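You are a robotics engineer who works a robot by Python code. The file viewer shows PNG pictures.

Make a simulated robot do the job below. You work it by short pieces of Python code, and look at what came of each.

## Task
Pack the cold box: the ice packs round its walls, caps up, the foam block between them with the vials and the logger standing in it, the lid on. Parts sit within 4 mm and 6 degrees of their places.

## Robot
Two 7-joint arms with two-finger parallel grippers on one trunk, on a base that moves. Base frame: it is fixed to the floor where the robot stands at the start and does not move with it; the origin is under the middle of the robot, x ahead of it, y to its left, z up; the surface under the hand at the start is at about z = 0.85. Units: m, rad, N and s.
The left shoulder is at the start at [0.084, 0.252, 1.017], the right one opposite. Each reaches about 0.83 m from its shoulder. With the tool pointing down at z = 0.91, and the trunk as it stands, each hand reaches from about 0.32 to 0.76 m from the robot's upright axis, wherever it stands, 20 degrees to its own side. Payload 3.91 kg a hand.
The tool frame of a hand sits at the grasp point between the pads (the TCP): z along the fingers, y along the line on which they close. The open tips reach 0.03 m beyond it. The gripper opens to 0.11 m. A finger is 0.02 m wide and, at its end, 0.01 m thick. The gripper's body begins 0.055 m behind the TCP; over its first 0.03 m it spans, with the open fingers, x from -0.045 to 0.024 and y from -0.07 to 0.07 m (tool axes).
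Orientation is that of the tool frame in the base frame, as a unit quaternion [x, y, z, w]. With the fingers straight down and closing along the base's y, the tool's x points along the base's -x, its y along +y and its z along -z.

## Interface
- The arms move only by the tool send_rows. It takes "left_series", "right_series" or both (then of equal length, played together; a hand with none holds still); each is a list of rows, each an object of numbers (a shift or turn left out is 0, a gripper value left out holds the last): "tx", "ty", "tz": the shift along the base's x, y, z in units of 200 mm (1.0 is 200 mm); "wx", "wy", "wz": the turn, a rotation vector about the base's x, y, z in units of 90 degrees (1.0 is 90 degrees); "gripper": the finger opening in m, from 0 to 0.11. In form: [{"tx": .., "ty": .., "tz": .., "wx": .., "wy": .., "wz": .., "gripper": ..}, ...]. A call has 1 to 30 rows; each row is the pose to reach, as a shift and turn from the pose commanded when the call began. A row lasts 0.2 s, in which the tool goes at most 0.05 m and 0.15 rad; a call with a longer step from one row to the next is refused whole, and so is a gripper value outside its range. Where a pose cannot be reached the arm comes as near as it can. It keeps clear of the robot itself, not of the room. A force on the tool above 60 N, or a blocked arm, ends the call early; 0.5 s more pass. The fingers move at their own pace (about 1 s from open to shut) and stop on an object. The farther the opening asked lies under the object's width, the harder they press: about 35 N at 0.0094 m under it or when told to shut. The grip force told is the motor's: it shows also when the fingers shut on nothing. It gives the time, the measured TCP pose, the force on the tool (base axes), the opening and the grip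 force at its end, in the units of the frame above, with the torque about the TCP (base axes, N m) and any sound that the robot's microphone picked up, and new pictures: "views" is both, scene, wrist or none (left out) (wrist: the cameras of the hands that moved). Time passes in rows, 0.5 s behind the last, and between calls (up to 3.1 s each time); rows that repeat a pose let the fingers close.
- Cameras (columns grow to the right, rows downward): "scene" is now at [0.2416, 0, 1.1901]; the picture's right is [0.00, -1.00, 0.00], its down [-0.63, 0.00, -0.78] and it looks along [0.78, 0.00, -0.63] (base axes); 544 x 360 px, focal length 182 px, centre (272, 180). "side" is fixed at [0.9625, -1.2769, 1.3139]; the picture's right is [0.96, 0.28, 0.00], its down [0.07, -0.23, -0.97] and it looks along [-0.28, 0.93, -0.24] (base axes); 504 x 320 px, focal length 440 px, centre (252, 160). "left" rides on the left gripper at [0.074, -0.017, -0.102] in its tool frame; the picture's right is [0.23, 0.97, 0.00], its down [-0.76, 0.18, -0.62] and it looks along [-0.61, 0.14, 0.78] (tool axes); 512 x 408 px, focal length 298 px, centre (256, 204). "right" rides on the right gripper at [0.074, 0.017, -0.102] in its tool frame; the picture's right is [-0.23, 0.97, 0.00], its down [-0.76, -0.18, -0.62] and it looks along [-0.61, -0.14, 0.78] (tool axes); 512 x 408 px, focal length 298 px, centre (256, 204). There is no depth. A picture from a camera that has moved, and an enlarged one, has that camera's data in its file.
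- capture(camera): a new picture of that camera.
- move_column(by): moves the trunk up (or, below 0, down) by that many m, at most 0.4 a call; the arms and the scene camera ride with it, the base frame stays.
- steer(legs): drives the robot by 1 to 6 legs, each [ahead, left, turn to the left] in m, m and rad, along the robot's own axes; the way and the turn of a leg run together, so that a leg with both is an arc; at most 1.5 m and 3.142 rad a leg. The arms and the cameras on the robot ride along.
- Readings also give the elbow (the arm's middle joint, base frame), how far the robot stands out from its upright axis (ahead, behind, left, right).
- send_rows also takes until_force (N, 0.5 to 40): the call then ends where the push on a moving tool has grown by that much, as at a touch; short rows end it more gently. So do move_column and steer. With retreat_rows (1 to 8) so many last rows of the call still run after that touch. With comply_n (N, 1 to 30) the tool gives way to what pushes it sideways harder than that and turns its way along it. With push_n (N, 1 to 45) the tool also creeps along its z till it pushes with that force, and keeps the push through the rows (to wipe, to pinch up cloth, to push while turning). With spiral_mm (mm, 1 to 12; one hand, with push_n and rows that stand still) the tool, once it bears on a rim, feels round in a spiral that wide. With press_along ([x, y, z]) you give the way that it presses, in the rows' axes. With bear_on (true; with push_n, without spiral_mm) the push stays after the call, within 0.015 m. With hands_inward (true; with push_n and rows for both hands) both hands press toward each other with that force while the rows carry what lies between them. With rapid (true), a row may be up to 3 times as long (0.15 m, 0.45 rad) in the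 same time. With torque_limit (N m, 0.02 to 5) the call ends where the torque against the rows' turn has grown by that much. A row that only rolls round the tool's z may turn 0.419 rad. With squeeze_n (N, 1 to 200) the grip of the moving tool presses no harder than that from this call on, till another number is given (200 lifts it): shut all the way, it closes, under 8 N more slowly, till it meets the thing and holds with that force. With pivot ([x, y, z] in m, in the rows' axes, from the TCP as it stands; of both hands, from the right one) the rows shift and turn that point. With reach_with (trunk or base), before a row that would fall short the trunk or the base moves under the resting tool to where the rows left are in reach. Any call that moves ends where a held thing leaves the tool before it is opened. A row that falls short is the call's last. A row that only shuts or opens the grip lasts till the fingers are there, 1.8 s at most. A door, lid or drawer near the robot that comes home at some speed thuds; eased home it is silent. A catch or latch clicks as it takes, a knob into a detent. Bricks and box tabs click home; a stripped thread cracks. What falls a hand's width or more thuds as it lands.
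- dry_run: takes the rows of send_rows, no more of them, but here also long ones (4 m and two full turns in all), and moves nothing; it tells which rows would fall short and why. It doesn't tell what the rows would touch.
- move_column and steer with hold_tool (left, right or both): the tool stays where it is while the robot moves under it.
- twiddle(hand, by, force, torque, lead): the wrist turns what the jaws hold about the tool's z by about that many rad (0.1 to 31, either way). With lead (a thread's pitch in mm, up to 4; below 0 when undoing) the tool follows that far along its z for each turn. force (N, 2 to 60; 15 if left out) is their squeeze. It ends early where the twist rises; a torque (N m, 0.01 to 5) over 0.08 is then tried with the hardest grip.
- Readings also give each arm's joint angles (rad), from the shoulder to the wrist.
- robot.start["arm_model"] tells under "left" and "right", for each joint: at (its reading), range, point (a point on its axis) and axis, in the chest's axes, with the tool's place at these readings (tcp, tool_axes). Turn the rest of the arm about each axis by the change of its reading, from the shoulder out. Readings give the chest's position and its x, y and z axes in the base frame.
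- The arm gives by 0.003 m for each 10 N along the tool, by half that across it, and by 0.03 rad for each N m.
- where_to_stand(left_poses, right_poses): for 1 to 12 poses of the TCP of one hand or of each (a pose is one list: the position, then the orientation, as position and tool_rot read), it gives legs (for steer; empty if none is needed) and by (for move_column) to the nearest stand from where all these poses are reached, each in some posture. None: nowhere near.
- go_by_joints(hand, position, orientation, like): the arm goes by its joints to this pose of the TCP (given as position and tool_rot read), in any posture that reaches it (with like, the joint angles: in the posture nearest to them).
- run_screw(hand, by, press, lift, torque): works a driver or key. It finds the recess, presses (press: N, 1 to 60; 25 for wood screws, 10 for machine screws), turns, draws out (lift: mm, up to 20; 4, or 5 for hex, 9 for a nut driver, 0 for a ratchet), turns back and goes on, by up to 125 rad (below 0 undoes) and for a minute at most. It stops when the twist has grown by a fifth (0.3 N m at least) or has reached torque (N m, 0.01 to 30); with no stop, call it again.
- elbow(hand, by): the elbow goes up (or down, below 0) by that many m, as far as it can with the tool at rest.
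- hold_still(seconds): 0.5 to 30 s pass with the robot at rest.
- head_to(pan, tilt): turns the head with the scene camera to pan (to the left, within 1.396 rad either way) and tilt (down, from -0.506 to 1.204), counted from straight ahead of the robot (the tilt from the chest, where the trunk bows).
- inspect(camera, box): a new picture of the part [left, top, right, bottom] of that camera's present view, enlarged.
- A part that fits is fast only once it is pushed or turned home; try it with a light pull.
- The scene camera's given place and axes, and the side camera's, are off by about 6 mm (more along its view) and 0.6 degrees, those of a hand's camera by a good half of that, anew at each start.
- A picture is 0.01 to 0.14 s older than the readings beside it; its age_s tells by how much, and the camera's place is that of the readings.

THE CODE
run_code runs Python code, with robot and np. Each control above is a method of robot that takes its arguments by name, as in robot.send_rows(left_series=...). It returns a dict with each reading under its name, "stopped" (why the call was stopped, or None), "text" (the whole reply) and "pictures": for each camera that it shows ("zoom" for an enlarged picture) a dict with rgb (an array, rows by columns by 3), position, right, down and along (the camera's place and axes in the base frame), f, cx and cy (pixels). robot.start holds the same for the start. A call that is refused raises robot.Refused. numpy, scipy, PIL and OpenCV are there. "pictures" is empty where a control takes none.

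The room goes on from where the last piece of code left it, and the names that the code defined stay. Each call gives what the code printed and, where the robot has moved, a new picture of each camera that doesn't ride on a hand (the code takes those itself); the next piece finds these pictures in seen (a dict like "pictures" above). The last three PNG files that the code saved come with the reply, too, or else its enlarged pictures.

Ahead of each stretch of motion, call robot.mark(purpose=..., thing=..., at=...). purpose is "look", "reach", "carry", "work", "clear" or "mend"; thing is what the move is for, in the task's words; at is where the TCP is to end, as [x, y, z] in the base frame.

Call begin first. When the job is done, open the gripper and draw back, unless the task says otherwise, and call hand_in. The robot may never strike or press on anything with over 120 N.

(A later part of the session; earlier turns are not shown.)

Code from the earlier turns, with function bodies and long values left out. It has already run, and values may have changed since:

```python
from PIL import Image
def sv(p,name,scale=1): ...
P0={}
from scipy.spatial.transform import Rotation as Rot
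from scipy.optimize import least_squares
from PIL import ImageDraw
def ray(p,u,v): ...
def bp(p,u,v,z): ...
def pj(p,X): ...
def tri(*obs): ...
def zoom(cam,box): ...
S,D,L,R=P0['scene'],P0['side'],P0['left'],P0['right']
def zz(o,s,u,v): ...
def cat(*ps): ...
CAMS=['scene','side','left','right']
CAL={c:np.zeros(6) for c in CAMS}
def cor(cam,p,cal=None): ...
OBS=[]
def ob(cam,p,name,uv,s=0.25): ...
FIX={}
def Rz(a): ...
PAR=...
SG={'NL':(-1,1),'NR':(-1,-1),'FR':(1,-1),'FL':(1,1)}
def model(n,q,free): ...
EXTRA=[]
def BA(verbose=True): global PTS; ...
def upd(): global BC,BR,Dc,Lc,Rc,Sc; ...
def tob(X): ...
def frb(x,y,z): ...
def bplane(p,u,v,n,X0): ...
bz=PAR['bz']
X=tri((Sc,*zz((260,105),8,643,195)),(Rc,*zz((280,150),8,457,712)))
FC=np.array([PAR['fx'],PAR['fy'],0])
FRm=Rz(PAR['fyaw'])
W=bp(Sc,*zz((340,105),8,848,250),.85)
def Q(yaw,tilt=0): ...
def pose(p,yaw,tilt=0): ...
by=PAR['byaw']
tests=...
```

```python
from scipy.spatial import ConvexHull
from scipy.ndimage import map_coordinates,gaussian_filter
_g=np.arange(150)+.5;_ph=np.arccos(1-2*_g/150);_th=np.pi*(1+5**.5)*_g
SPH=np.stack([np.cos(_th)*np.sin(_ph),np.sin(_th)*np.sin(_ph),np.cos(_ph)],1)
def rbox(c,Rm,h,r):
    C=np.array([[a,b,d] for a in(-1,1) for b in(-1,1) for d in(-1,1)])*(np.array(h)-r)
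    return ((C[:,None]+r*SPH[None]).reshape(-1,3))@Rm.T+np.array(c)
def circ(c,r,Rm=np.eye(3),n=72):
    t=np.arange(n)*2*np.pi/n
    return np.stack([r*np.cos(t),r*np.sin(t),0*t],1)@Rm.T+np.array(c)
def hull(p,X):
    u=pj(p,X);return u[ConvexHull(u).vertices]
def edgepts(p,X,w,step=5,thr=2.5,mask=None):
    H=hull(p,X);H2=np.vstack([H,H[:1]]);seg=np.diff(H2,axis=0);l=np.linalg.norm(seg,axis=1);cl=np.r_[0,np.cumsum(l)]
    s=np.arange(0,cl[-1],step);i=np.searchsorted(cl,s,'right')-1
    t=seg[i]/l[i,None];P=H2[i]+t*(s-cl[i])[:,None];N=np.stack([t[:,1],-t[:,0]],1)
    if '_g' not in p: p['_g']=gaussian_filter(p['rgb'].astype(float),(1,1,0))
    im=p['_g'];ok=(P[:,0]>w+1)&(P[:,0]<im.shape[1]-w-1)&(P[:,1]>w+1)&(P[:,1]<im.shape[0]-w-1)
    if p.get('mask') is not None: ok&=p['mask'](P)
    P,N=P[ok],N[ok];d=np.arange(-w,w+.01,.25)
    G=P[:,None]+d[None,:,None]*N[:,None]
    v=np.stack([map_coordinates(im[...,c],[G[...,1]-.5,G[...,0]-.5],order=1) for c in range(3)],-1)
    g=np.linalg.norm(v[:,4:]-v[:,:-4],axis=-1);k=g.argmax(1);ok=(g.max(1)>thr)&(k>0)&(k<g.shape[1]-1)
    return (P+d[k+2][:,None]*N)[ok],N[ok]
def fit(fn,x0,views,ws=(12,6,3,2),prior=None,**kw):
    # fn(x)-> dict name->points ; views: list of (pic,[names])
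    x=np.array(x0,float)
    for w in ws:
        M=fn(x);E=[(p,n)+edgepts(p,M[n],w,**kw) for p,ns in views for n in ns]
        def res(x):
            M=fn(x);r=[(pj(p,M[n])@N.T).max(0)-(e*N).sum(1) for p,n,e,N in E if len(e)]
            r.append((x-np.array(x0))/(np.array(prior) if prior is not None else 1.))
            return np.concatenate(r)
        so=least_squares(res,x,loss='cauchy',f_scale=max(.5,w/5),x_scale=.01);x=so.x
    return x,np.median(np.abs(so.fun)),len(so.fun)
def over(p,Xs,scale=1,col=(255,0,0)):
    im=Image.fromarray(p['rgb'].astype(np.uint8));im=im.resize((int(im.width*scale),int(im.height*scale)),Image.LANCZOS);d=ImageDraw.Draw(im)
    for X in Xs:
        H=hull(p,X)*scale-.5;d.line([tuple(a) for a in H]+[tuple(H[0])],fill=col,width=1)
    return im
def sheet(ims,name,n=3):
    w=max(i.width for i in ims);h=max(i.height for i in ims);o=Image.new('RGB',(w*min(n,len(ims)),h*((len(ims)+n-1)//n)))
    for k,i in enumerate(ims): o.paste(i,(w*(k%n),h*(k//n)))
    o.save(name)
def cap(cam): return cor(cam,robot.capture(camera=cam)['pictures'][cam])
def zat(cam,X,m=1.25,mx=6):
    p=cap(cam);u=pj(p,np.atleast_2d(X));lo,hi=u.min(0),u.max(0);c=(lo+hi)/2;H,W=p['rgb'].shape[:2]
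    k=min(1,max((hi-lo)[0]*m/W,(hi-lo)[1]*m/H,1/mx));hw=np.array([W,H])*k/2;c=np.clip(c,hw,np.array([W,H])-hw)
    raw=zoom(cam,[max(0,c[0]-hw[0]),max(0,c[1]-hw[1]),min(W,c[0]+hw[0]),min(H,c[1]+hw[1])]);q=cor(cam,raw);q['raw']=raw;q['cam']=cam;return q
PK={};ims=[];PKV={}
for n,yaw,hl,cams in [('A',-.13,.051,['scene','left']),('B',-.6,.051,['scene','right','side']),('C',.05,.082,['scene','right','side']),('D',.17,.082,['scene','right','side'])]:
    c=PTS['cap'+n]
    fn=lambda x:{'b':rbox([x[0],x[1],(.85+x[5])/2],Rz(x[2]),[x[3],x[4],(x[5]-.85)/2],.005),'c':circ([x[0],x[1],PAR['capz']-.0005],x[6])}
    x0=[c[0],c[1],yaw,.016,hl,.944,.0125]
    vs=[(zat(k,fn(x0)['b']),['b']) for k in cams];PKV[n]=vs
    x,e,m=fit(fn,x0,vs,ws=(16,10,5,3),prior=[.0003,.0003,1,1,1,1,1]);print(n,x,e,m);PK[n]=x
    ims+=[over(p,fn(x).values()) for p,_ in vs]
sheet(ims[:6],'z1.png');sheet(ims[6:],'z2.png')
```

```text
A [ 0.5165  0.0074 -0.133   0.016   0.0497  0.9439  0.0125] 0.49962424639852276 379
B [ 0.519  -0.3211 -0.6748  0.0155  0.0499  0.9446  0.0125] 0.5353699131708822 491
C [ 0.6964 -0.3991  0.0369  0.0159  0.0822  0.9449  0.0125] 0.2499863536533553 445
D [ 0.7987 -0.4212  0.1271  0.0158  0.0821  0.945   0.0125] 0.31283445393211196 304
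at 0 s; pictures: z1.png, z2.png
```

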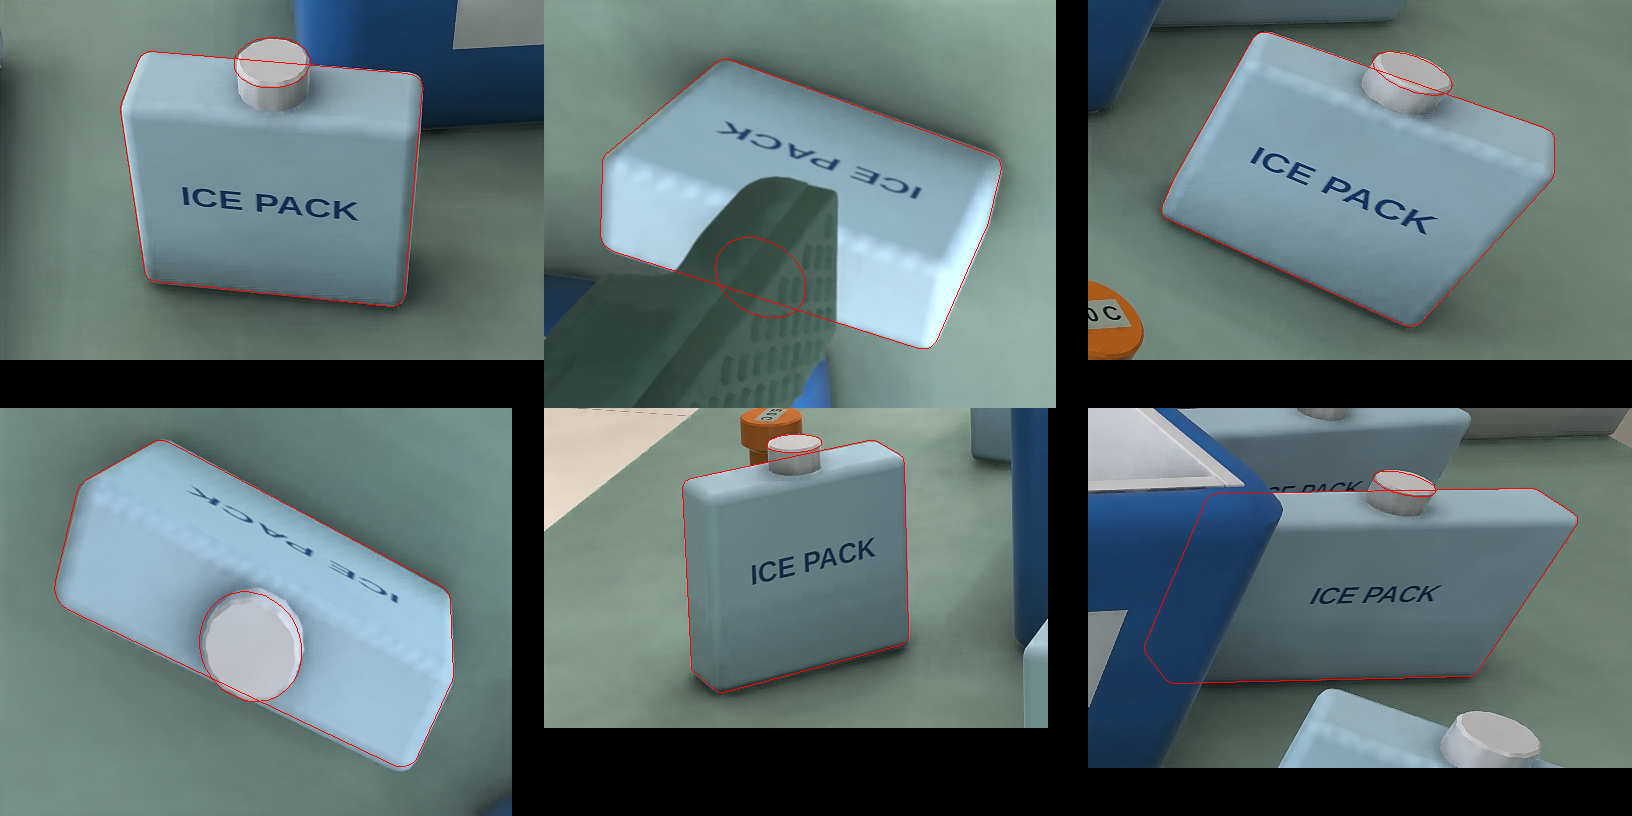

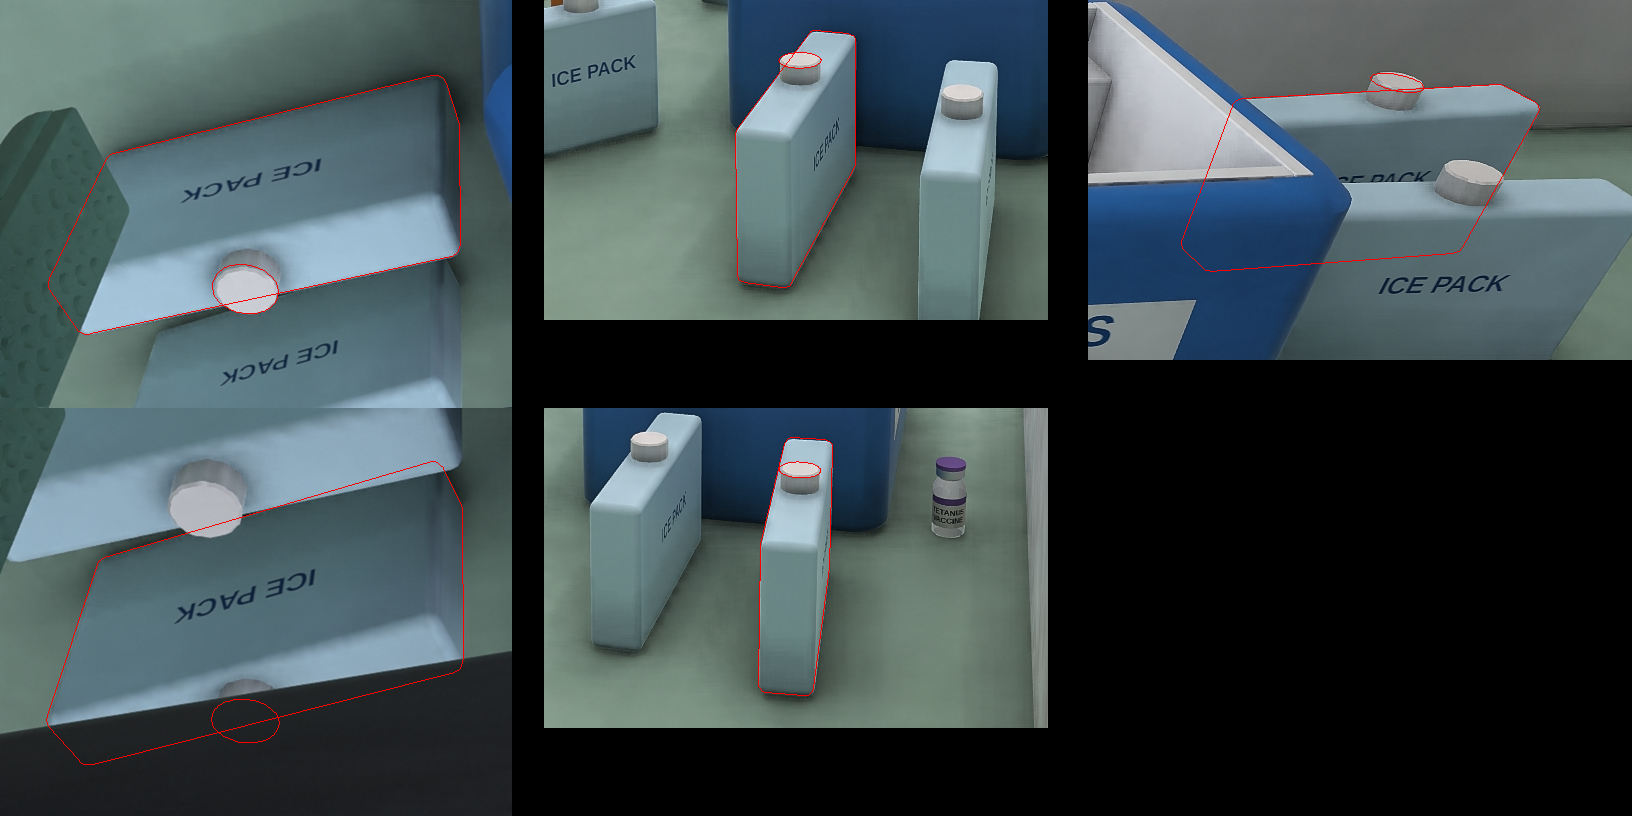

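```python
ims=[]
for a in [(48,600),(445,128),(1055,78),(1010,485)]: print(bp(Sc,*zz((20,165),5.333,*a),.885))
for a in [(85,85),(1003,185),(57,680)]: print(bp(Lc,*zz((215,30),4,*a),.885))
h1=tri((Sc,*zz((20,165),5.333,511,284)),(Lc,*zz((215,30),4,629,489)));h2=tri((Sc,*zz((20,165),5.333,825,251)),(Lc,*zz((215,30),4,303,459)));print(h1,h2)
c=(h1[0]+h2[0])/2
def lidm(x):
    Rm=Rz(x[2])
    return {'b':rbox([x[0],x[1],(x[5]+x[6])/2],Rm,[x[3],x[4],(x[5]-x[6])/2],.006),'h':rbox([x[0],x[1],x[7]],Rm,[x[8],.052,x[8]],x[8])}
x0=[c[0],c[1],.14,.11,.1415,.882,.862,.918,.007]
vs=[(zat(k,lidm(x0)['b'],1.1),['b','h']) for k in ['scene','left']]+[(zat(k,lidm(x0)['h'],1.5),['h']) for k in ['scene','left']]+[(zat('side',lidm(x0)['b'],1.05),['b','h'])]
x,e,m=fit(lidm,x0,vs,ws=(12,8,4,2));print(x,e,m);LID=x;LIDV=vs
ims=[over(p,lidm(x).values()) for p,_ in vs]
sheet(ims,'z1.png')
ims=[]
c=PTS['log']
logm=lambda x:{'h':np.vstack([circ([x[0],x[1],x[2]],x[4]),circ([x[0],x[1],x[3]],x[4])]),'b':np.vstack([circ([x[0],x[1],.851],x[5]),circ([x[0],x[1],x[3]],x[5])])}
x0=[c[0],c[1],.916,.902,.016,.012];vs=[(zat(k,np.vstack(list(logm(x0).values()))),['h','b']) for k in['scene','side']]
x,e,m=fit(logm,x0,vs,ws=(6,4,2),step=3);print('log',x,e);LOG=x;ims+=[over(p,logm(x).values()) for p,_ in vs]
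vm=lambda x:{'h':np.vstack([circ([x[0],x[1],x[2]],x[3]),circ([x[0],x[1],x[2]-.003],x[3])]),'b':np.vstack([circ([x[0],x[1],.852],x[4]),circ([x[0],x[1],.884],x[4])])}
V={}
for n in('v1','v2','v3'):
    c=PTS[n];x0=[c[0],c[1],.902,.01,.011];vs=[(zat(k,np.vstack(list(vm(x0).values()))),['h','b']) for k in['scene','side']]
    x,e,m=fit(vm,x0,vs,ws=(4,3,2),step=3);print(n,x,e);V[n]=x
    if n!='v1':ims+=[over(p,vm(x).values()) for p,_ in vs]
sheet(ims,'z2.png')
HOLES=[(a*.024,b*.055) for a in(1,-1) for b in(1,-1)]
def foam(c,Rm,hw=.0503,hl=.0822,rh=.0125,ro=.019,ri=.014,ht=.0375):
    c=np.array(c)  # centre of top face
    d={'top':np.array([[a*hw,b*hl,0] for a in(1,-1) for b in(1,-1)])@Rm.T+c,'to':circ(c+Rm[:,2]*ht,ro,Rm),'ti':circ(c+Rm[:,2]*ht,ri,Rm)}
    for i,h in enumerate(HOLES): d['h%d'%i]=circ(c+Rm@np.array([*h,0]),rh,Rm)
    return d
fn=lambda x:foam([x[0],x[1],PAR['fz']],Rz(x[2]),*x[3:])
x0=[PAR['fx'],PAR['fy'],PAR['fyaw'],.0503,.0822,.0125,.019,.014,.0375]
vs=[(zat('scene',np.vstack(list(fn(x0).values()))),list(fn(x0)))]
x,e,m=fit(fn,x0,vs,ws=(5,3,2),step=3);print('foam',x,e);FO=x
over(vs[0][0],fn(x).values(),2).save('z3.png')
print('leg',bp(Sc,*zz((340,225),2.667,232,332),0))
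```

```text
[0.3795 0.3803 0.885 ]
[0.5922 0.4116 0.885 ]
[0.6293 0.1343 0.885 ]
[0.4136 0.102  0.885 ]
[0.4176 0.1078 0.885 ]
[0.38   0.3839 0.885 ]
[0.6343 0.1387 0.885 ]
(array([0.5029, 0.3249, 0.8807]), [np.float64(0.0003891030246257363), np.float64(0.00038910302462580093)]) (array([0.5188, 0.2062, 0.8813]), [np.float64(4.116656615333155e-07), np.float64(4.116656616223765e-07)])
[0.5111 0.2662 0.1431 0.1125 0.1448 0.8785 0.857  0.9136 0.0079] 0.30113947788316864 948
log [ 0.4398 -0.1794  0.9155  0.9023  0.0159  0.0119] 0.27641046516070134
v1 [0.3249 0.2085 0.9031 0.0104 0.0115] 0.24609826201118778
v2 [0.3317 0.0753 0.9025 0.0104 0.0116] 0.2805493987492298
v3 [0.8005 0.0967 0.9024 0.0104 0.0116] 0.23872579763393986
foam [0.7456 0.2339 0.1484 0.0508 0.0824 0.0124 0.0189 0.0127 0.0376] 0.24668782073248963
leg [ 0.4108 -0.7696  0.    ]
at 0 s; pictures: z1.png, z2.png, z3.png
```

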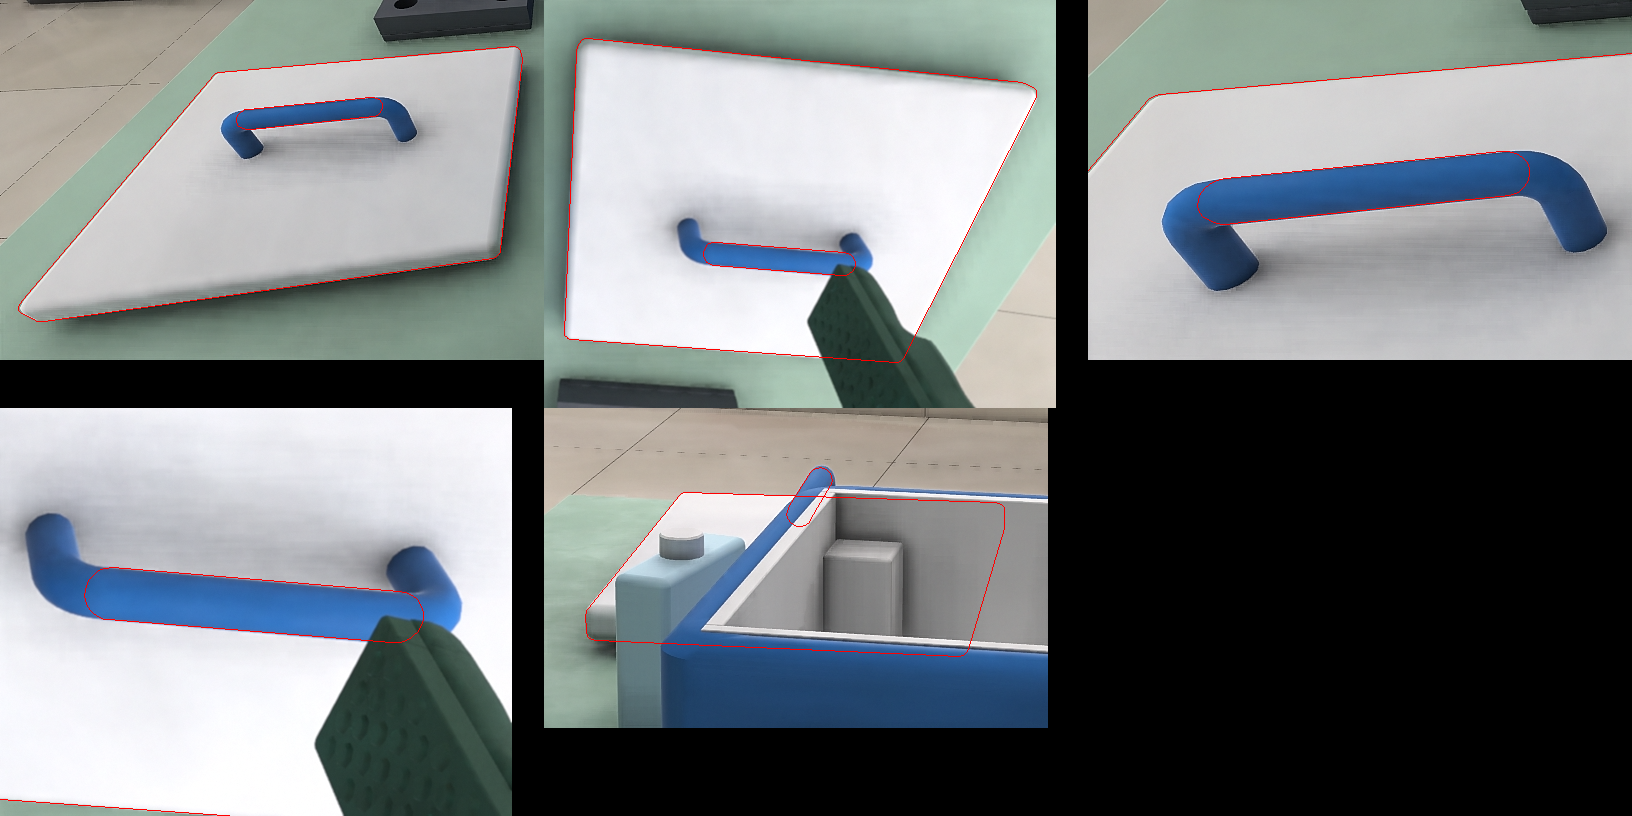

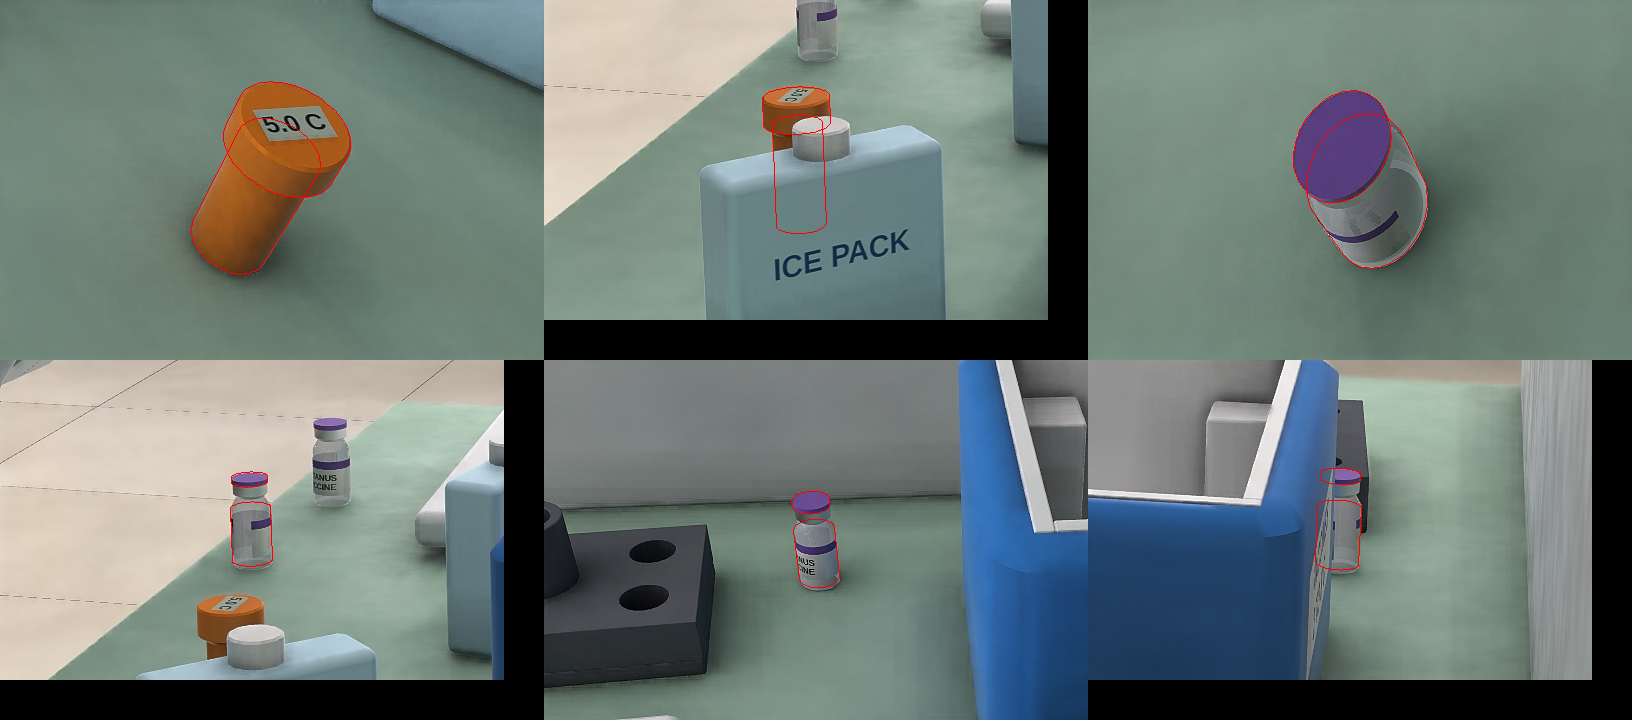

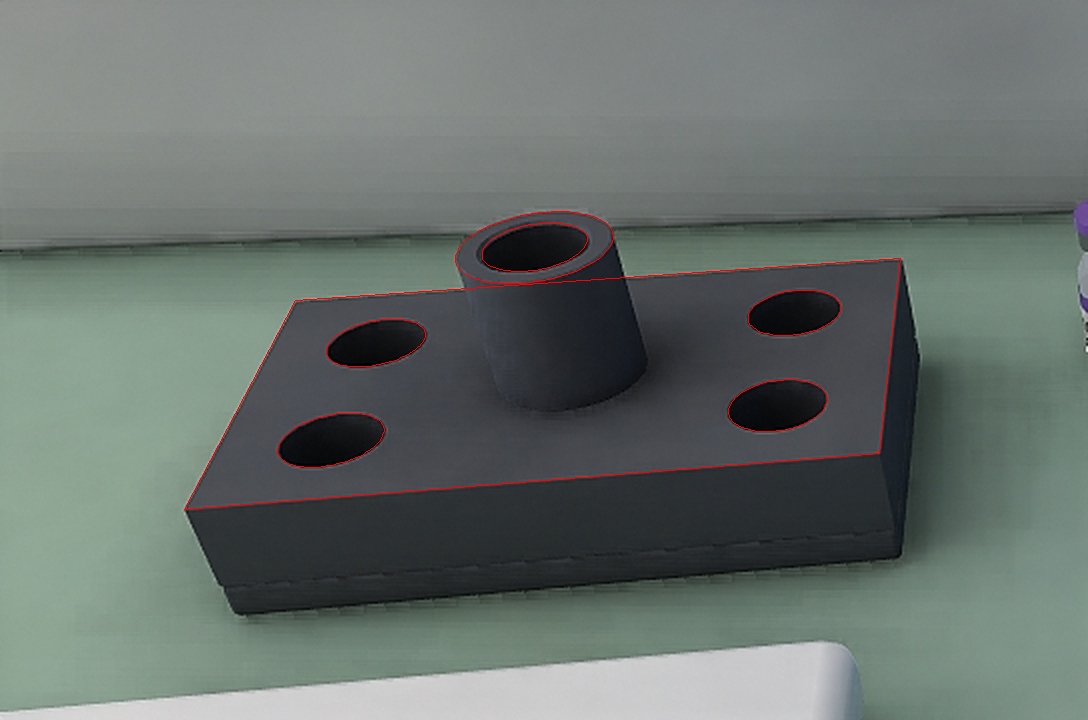

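```python
AM=robot.start['arm_model'];ST=dict(robot.start)
def rodr(a,t):
    K=np.array([[0,-a[2],a[1]],[a[2],0,-a[0]],[-a[1],a[0],0]]);return np.eye(3)+np.sin(t)*K+(1-np.cos(t))*K@K
AMn={h:{k:np.array(v,float) for k,v in AM[h].items()} for h in AM}
for h in AMn: AMn[h]['axis']/=np.linalg.norm(AMn[h]['axis'],axis=1)[:,None]
def chest(st=None):
    st=st or ST;return np.array(st['chest position']),np.array(st['chest axes']).T
def fk(h,q,ch):
    m=AMn[h];t,Rm=ch;t=t.copy();P=[];A=[]
    for i in range(7):
        p=m['point'][i];P.append(Rm@p+t);A.append(Rm@m['axis'][i]);Ri=rodr(m['axis'][i],q[i]-m['at'][i]);t=t+Rm@(p-Ri@p);Rm=Rm@Ri
    return Rm@m['tcp']+t,Rm@m['tool_axes'].T,np.array(P),np.array(A)
def ik(h,p,Rt,q0,ch,it=60,cen=.0):
    q=np.array(q0,float);lo,hi=AMn[h]['range'].T
    for _ in range(it):
        x,Rm,P,A=fk(h,q,ch);e=np.r_[p-x,.3*Rot.from_matrix(Rt@Rm.T).as_rotvec()]
        if np.linalg.norm(e)<1e-4: break
        J=np.vstack([np.cross(A,x-P).T,.3*A.T]);w=np.ones(7)
        for _2 in range(2):
            Jw=J*w;dq=w*(Jw.T@np.linalg.solve(Jw@Jw.T+2e-4*np.eye(6),e))
            b=((q>=hi)&(dq>0))|((q<=lo)&(dq<0))
            if not b.any():break
            w[b]=0
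        q=np.clip(q+dq*min(1,.3/np.abs(dq).max()),lo,hi)
    return q,np.linalg.norm(e)
for h in('left','right'):
    x,Rm,P,A=fk(h,ST[h+'_joint angles'],chest());print(x,Rm,P,sep='\n')
z=zoom('side',[0,100,300,320]);z=cor('side',z)
for n,u,v,y in [('hip',82,408,-.14),('knee',175,520,-.14),('chest low front',205,400,-.13),('chest top front',345,140,-.13),('chest top front L',500,70,.13),('chest low front L',355,305,.13)]: print(n,bplane(z,u/2,v/2,np.array([0,1,0]),np.array([0,y,0])))
for sh in [dict(right_poses=sum([tests[k]['right_poses'] for k in('packD','v4','packC','packB')],[]),left_poses=sum([tests[k]['left_poses'] for k in('packA','foam','v3')],[])),
 dict(left_poses=[pose([.325,.209,.915],0),pose([.3317,.0756,.915],0),pose(frb(-.024,.055,.945),by),pose(frb(-.024,-.055,.945),by),pose(frb(-.024,-.055,1.07),by)])]:
    print(robot.where_to_stand(**sh)['text'])
```

```text
[0.4112 0.1309 1.1618]
[[-0.9999  0.     -0.0012]
 [ 0.      1.     -0.0002]
 [ 0.0012 -0.0002 -0.9999]]
[[0.0843 0.1813 1.0181]
 [0.0843 0.2513 1.0181]
 [0.1544 0.3001 1.0699]
 [0.3255 0.3882 1.2046]
 [0.3675 0.3147 1.2628]
 [0.4114 0.1309 1.3518]
 [0.4114 0.1309 1.2968]]
[ 0.534  -0.2796  1.1559]
[[-1.      0.0013 -0.0008]
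 [ 0.0013  1.     -0.0001]
 [ 0.0008 -0.     -1.    ]]
[[ 0.0843 -0.1827  1.0181]
 [ 0.0843 -0.2527  1.0181]
 [ 0.145  -0.3116  1.0711]
 [ 0.3028 -0.4255  1.2028]
 [ 0.3847 -0.3955  1.257 ]
 [ 0.5341 -0.2796  1.346 ]
 [ 0.534  -0.2796  1.2909]]
hip [-0.1899 -0.14    0.6805]
knee [-0.073  -0.14    0.5514]
chest low front [-0.0197 -0.13    0.708 ]
chest top front [ 0.194  -0.13    1.0293]
chest top front L [0.244 0.13  1.066]
chest low front L [0.0138 0.13   0.7391]
legs: None
by: None
legs: [[0.15, -0.45, 0.0]]
by: 0.0
at 0 s; pictures: scene, side, 098_zoom.png
```

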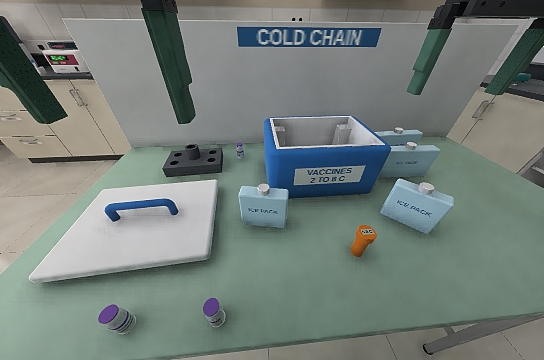

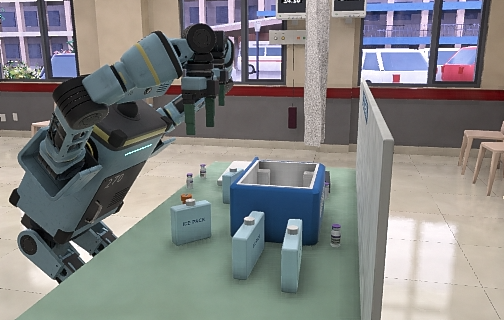

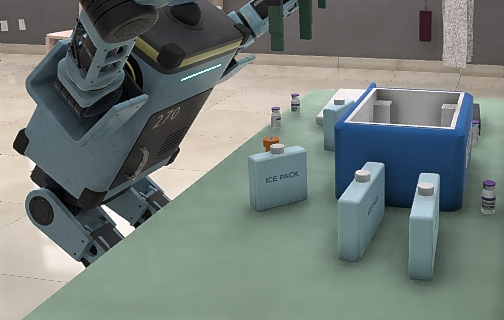

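```python
def hyp(dx,dy,dz,dyaw=0,st=None):
    st=st or ST;t,Rm=chest(st);o=np.array([*st['robot x, y, heading'][:2],0]);return Rz(dyaw)@(t-o)+o+[dx,dy,dz],Rz(dyaw)@Rm
def ev(ch,keys):
    out=[]
    for k in keys:
        for hk,ps in tests[k].items():
            h=hk.split('_')[0];q=ST[h+'_joint angles'];s=[]
            for p in ps:
                q,e=ik(h,np.array(p[:3]),Rot.from_quat(p[3:]).as_matrix(),q,ch,150);P=fk(h,q,ch)[2]
                s.append('%.2f%s(%.1f,%.1f,%.1f)'%(np.linalg.norm(P[5]-P[1]),'' if e<.001 else '!',q[3],q[5],q[6]))
            out.append('   '+k+' '+' '.join(s))
    print('\n'.join(out))
for s in [(.22,-.08,.12,0),(.22,-.08,.18,0),(.24,-.1,.15,.08)]:
    print(s);ev(hyp(*s),tests)
```

```text
(0.22, -0.08, 0.12, 0)
   packD 0.50(1.5,1.5,-2.7) 0.54(1.3,1.8,-2.8) 0.55(1.3,1.7,-2.2) 0.52(1.5,1.4,-2.1)
   v4 0.57(1.1,1.4,-2.5) 0.59(1.0,1.6,-2.6)
   packC 0.40(2.0,1.5,-2.4) 0.44(1.8,1.8,-2.4) 0.43(1.9,1.6,-1.8)
   packB 0.26!(2.5,1.5,-1.0) 0.46(1.7,1.6,-0.6) 0.42(1.9,1.4,-0.5)
   packA 0.27(2.5,-1.4,1.8) 0.49(1.6,-1.8,-0.1) 0.45(1.8,-1.6,-0.1)
   foam 0.45(1.8,-1.5,0.9) 0.47(1.7,-1.8,0.9) 0.53(1.4,-1.7,1.5) 0.51(1.5,-1.5,1.5)
   v3 0.50(1.5,-1.5,1.0) 0.49(1.6,-1.5,1.4)
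   v1 0.26!(2.5,-0.8,0.3)
   v2 0.26!(2.5,-1.3,2.6)
   log 0.26!(2.5,1.3,-0.9)
(0.22, -0.08, 0.18, 0)
   packD 0.50(1.5,1.4,-2.7) 0.52(1.4,1.7,-2.8) 0.53(1.4,1.6,-2.1) 0.51(1.5,1.3,-2.1)
   v4 0.58(1.1,1.3,-2.5) 0.58(1.1,1.5,-2.5)
   packC 0.40(2.0,1.4,-2.3) 0.42(1.9,1.7,-2.4) 0.41(2.0,1.5,-1.8)
   packB 0.26!(2.5,1.4,-0.9) 0.44(1.8,1.5,-0.5) 0.42(1.9,1.3,-0.4)
   packA 0.27(2.5,-1.4,1.9) 0.47(1.7,-1.7,-0.1) 0.45(1.8,-1.5,-0.1)
   foam 0.45(1.8,-1.4,0.9) 0.45(1.8,-1.7,0.9) 0.52(1.5,-1.6,1.5) 0.51(1.5,-1.4,1.5)
   v3 0.51(1.5,-1.4,1.0) 0.50(1.6,-1.4,1.4)
   v1 0.26!(2.5,-0.7,1.0)
   v2 0.26!(2.5,-1.8,2.5)
   log 0.26!(2.5,1.3,-0.9)
(0.24, -0.1, 0.15, 0.08)
   packD 0.46(1.7,1.4,-2.6) 0.49(1.6,1.8,-2.7) 0.51(1.5,1.6,-2.0) 0.48(1.6,1.3,-1.9)
   v4 0.54(1.3,1.3,-2.4) 0.55(1.3,1.6,-2.4)
   packC 0.36(2.2,1.4,-2.2) 0.39(2.0,1.8,-2.3) 0.39(2.0,1.5,-1.7)
   packB 0.26!(2.5,1.5,-0.9) 0.42(1.9,1.7,-0.4) 0.39(2.0,1.4,-0.3)
   packA 0.26(2.5,-1.4,1.8) 0.47(1.7,-1.7,-0.1) 0.44(1.8,-1.5,-0.1)
   foam 0.45(1.8,-1.5,0.9) 0.46(1.7,-1.8,0.9) 0.51(1.5,-1.6,1.5) 0.50(1.5,-1.4,1.5)
   v3 0.51(1.5,-1.4,1.0) 0.49(1.6,-1.5,1.4)
   v1 0.26!(2.5,-0.7,0.5)
   v2 0.26!(2.5,-1.7,2.6)
   log 0.26!(2.5,1.3,-0.7)
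at 0 s; pictures: none, as the robot has not moved
```

```python
def keep(r,show=None):
    ST.update({k:v for k,v in r.items() if k!='pictures'})
    if r.get('stopped'): print('STOPPED:',r['stopped'])
    for h in ([show] if isinstance(show,str) else show or []):
        e=(Rot.from_quat(r[h+'_tool_rot'])*Rot.from_quat([0,1,0,0]).inv()).as_euler('zyx')
        print('t',r['time'],h,np.array(r[h+'_position']),'yaw,ry,rx',e,'F',r[h+'_force'],'T',r[h+'_wrist_torque'],'open',r[h+'_opening'],r[h+'_finger_force'])
    return r
def mark(purpose,thing,at): robot.mark(purpose=purpose,thing=thing,at=[round(float(a),4) for a in at])
mark('reach','ice pack',[.519,-.321,.976])
r=keep(robot.move_column(by=0.14,hold_tool='both'));print(r['text'])
```

```text
time: 2.8
left_position: [0.4125, 0.1318, 1.1594]
left_tool_rot: [0.0, 1.0, 0.0, -0.001]
left_force: [-0.3, -0.3, -0.6]
left_wrist_torque: [-0.01, 0.01, 0.03]
left_opening: 0.1104
left_finger_force: 0.1
left_joint angles: [2.478, 0.611, -1.524, 1.902, 2.044, -1.737, 1.34]
left_elbow: [0.3193, 0.4141, 1.2856]
right_position: [0.5345, -0.2789, 1.1536]
right_tool_rot: [0.0, 1.0, -0.001, 0.0]
right_force: [-0.1, -0.1, 0.2]
right_wrist_torque: [0.0, 0.0, -0.03]
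right_opening: 0.11
right_finger_force: 0.0
right_joint angles: [2.578, 0.742, -1.857, 1.487, -1.169, 1.714, -2.428]
right_elbow: [0.2887, -0.456, 1.2882]
trunk travel left (down, up): [-0.417, 0.097]
robot x, y, heading: [-0.0011, -0.0049, 0.001]
stands out: [0.586, 0.284, 0.481, 0.531]
chest position: [0.041, 0.0007, 1.1621]
chest axes: [[0.9051, 0.0, -0.4252], [0.0, 1.0, 0.0], [0.4252, 0.0, 0.9051]]
head pan, tilt: [0.0, 0.681]
at 3 s; pictures: scene, side
```

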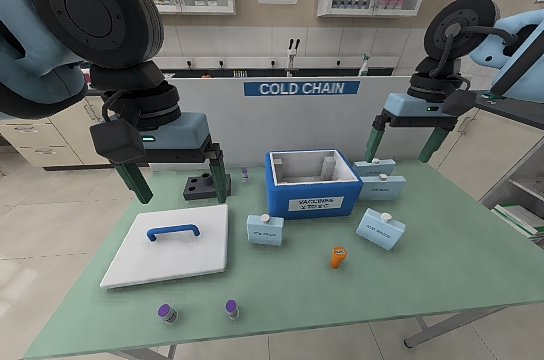

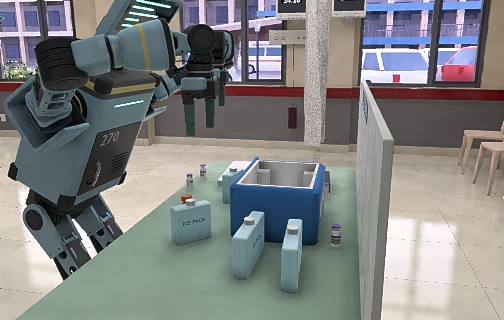

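```python
z=cor('side',zoom('side',[0,100,300,320]))
im=over(z,[],2);d=ImageDraw.Draw(im)
for y,col in((-.13,(255,0,0)),(.13,(0,255,0))):
    for x in(0,.05,.1):
        d.line([tuple(pj(z,[x,y,zq])*2) for zq in(.7,.85)],fill=col)
    d.line([tuple(pj(z,[x,y,.85])*2) for x in(-.05,.3)],fill=col)
im.save('z1.png')
S1=robot.capture(camera='scene')['pictures']['scene'];print({a:b for a,b in S1.items() if a!='rgb'})
sv(zoom('scene',[50,60,277,210]),'z2.png',2)
def rim(inner=False): 
    w,l=(.0877,.1192) if inner else (PAR['bw'],PAR['bl'])
    return np.array([frb(a*w,b*l,PAR['bz']) for a,b in SG.values()])
def posts(z=.969): return [np.array([frb(a*x,b*y,z) for x in(.053,.0877) for y in(.0847,.1192)]) for a,b in SG.values()]
z=zat('scene',rim());over(z,[rim(),rim(1)]+posts(),2).save('z3.png')
for h in('left','right'):
    P=robot.capture(camera=h)['pictures'][h];p=np.array(ST[h+'_position']);Rm=Rot.from_quat(ST[h+'_tool_rot']).as_matrix()
    print(h,Rm.T@(P['position']-p),Rm.T@P['along'],Rm.T@P['right'],P['position'],fk(h,ST[h+'_joint angles'],chest())[0])
S1c=cor('scene',S1);print(bp(S1c,170,346,.82),bp(S1c,408,343,0))
```

```text
{'position': array([0.1968, 0.    , 1.336 ]), 'right': array([ 0., -1.,  0.]), 'down': array([-0.6289,  0.    , -0.7775]), 'along': array([ 0.7775,  0.    , -0.6289]), 'f': 182.3, 'cx': 272.0, 'cy': 180.0, 'age_s': 0.084}
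left [ 0.0746 -0.018  -0.1029] [-0.6069  0.1401  0.7824] [0.2272 0.9739 0.002 ] [0.3381 0.1138 1.2624] [0.4114 0.1326 1.1593]
right [ 0.0741  0.0171 -0.1008] [-0.6073 -0.1397  0.782 ] [-0.2275  0.9738 -0.0026] [ 0.4604 -0.2616  1.2544] [ 0.5334 -0.2776  1.1545]
[0.2838 0.207  0.82  ] [ 0.4139 -0.7751  0.    ]
at 3 s; pictures: z1.png, z2.png, z3.png
```

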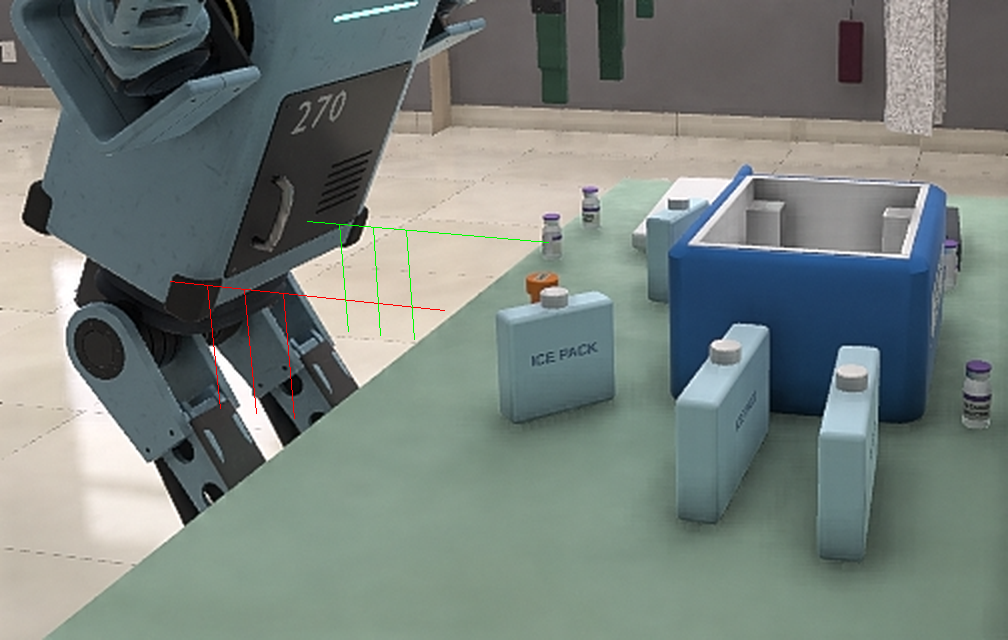

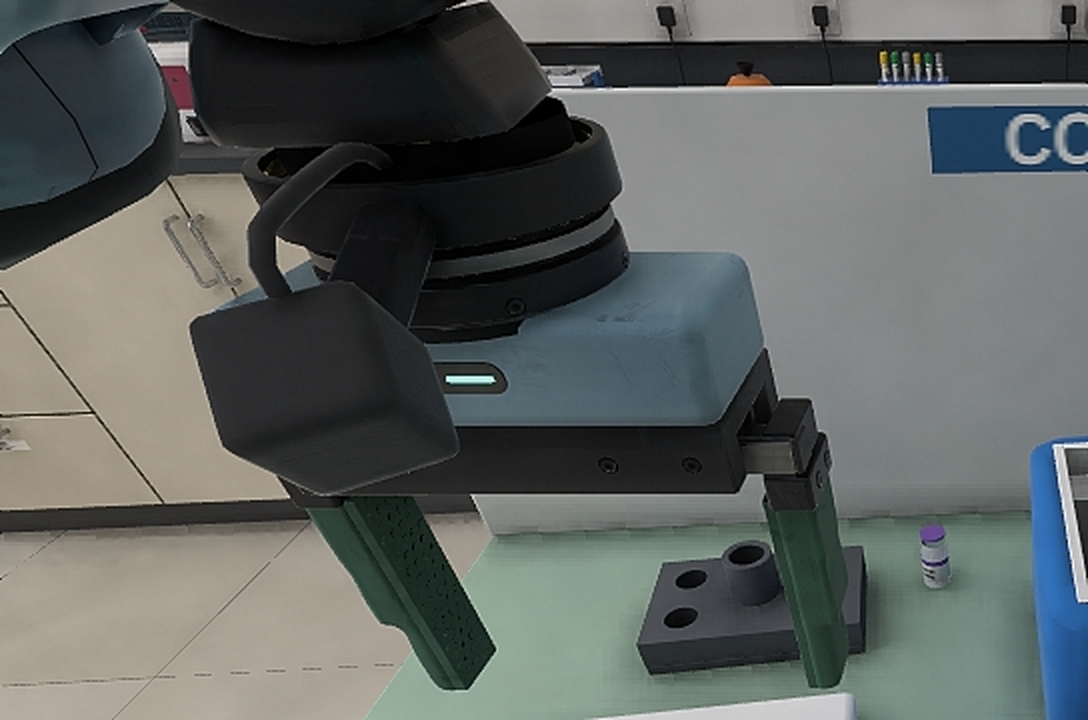

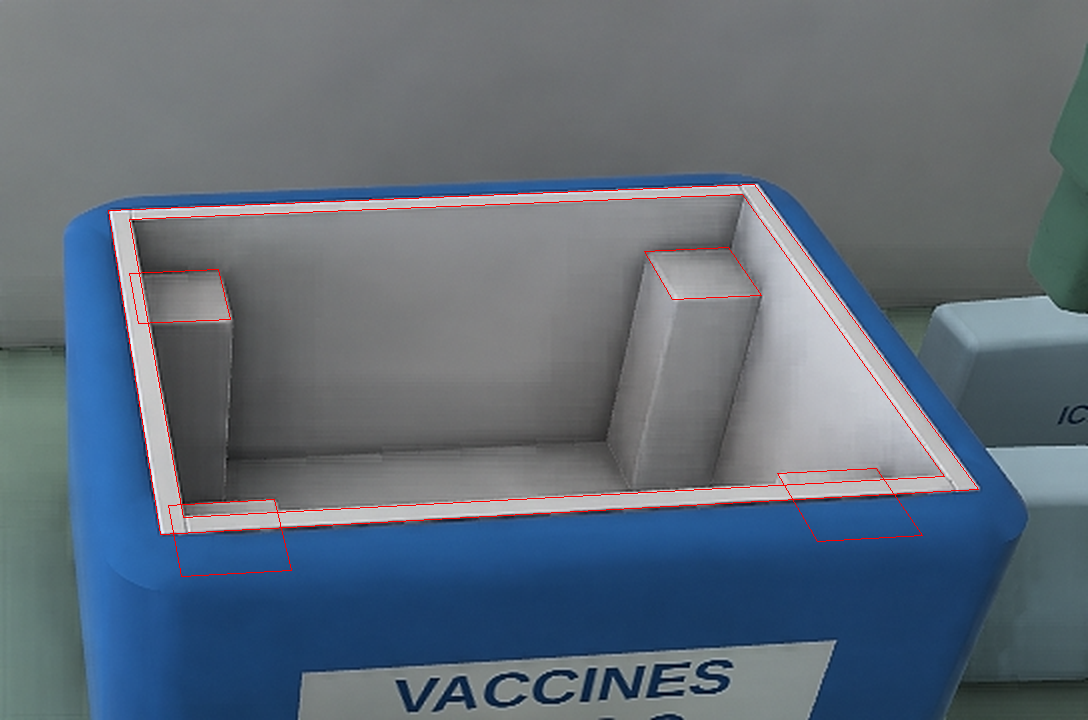

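```python
SAMP={'left':[],'right':[]}
def rawcam(h): return robot.capture(camera=h)['pictures'][h]
def camM(P):
    U,_,Vt=np.linalg.svd(np.stack([P['right'],P['down'],P['along']],1));return U@Vt
def samp(h,P,st):
    Rm=Rot.from_quat(st[h+'_tool_rot']).as_matrix();SAMP[h].append((Rm.T@(P['position']-np.array(st[h+'_position'])),Rm.T@camM(P)))
for h in SAMP: samp(h,P0[h],robot.start);samp(h,rawcam(h),ST)
mark('reach','ice pack',[.519,-.321,.976])
r=keep(robot.steer(legs=[[0.15,-0.10,0.08]],hold_tool='right'));print(r['text'])
for h in SAMP:
    samp(h,rawcam(h),ST);print(np.array([s[0] for s in SAMP[h]]));print(np.mean([s[1] for s in SAMP[h]],0))
sheet([over(cap('left'),[]),over(cap('right'),[])],'z1.png')
```

```text
time: 6.9
left_position: [0.5555, 0.0715, 1.1599]
left_tool_rot: [-0.041, 0.999, 0.0, 0.0]
left_force: [0.5, 1.5, 0.5]
left_wrist_torque: [0.04, 0.0, -0.01]
left_opening: 0.1104
left_finger_force: 0.1
left_joint angles: [2.477, 0.611, -1.524, 1.904, 2.042, -1.735, 1.34]
left_elbow: [0.4391, 0.3503, 1.2875]
right_position: [0.537, -0.2773, 1.155]
right_tool_rot: [0.0, 1.0, -0.002, 0.0]
right_force: [-0.1, 0.3, 0.0]
right_wrist_torque: [-0.02, 0.0, -0.01]
right_opening: 0.11
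right_finger_force: 0.1
right_joint angles: [2.74, 0.89, -1.777, 2.138, -0.991, 1.648, -1.836]
right_elbow: [0.4338, -0.5659, 1.3031]
trunk travel left (down, up): [-0.417, 0.097]
robot x, y, heading: [0.1554, -0.0951, 0.081]
stands out: [0.457, 0.283, 0.48, 0.561]
chest position: [0.1979, -0.0902, 1.1628]
chest axes: [[0.9028, 0.0743, -0.4235], [-0.0818, 0.9966, 0.0004], [0.4221, 0.0343, 0.9059]]
head pan, tilt: [0.0, 0.681]
[[ 0.0735 -0.0191 -0.1018]
 [ 0.0746 -0.018  -0.1029]
 [ 0.0727 -0.0192 -0.1034]]
[[ 0.2263 -0.7621 -0.6066]
 [ 0.9741  0.1775  0.1404]
 [ 0.0007 -0.6226  0.7825]]
[[ 0.0738  0.0155 -0.1004]
 [ 0.0741  0.0171 -0.1008]
 [ 0.0721  0.0169 -0.1013]]
[[-0.2277 -0.7613 -0.6071]
 [ 0.9737 -0.1795 -0.1402]
 [-0.0023 -0.6231  0.7822]]
at 7 s; pictures: scene, side, z1.png
```

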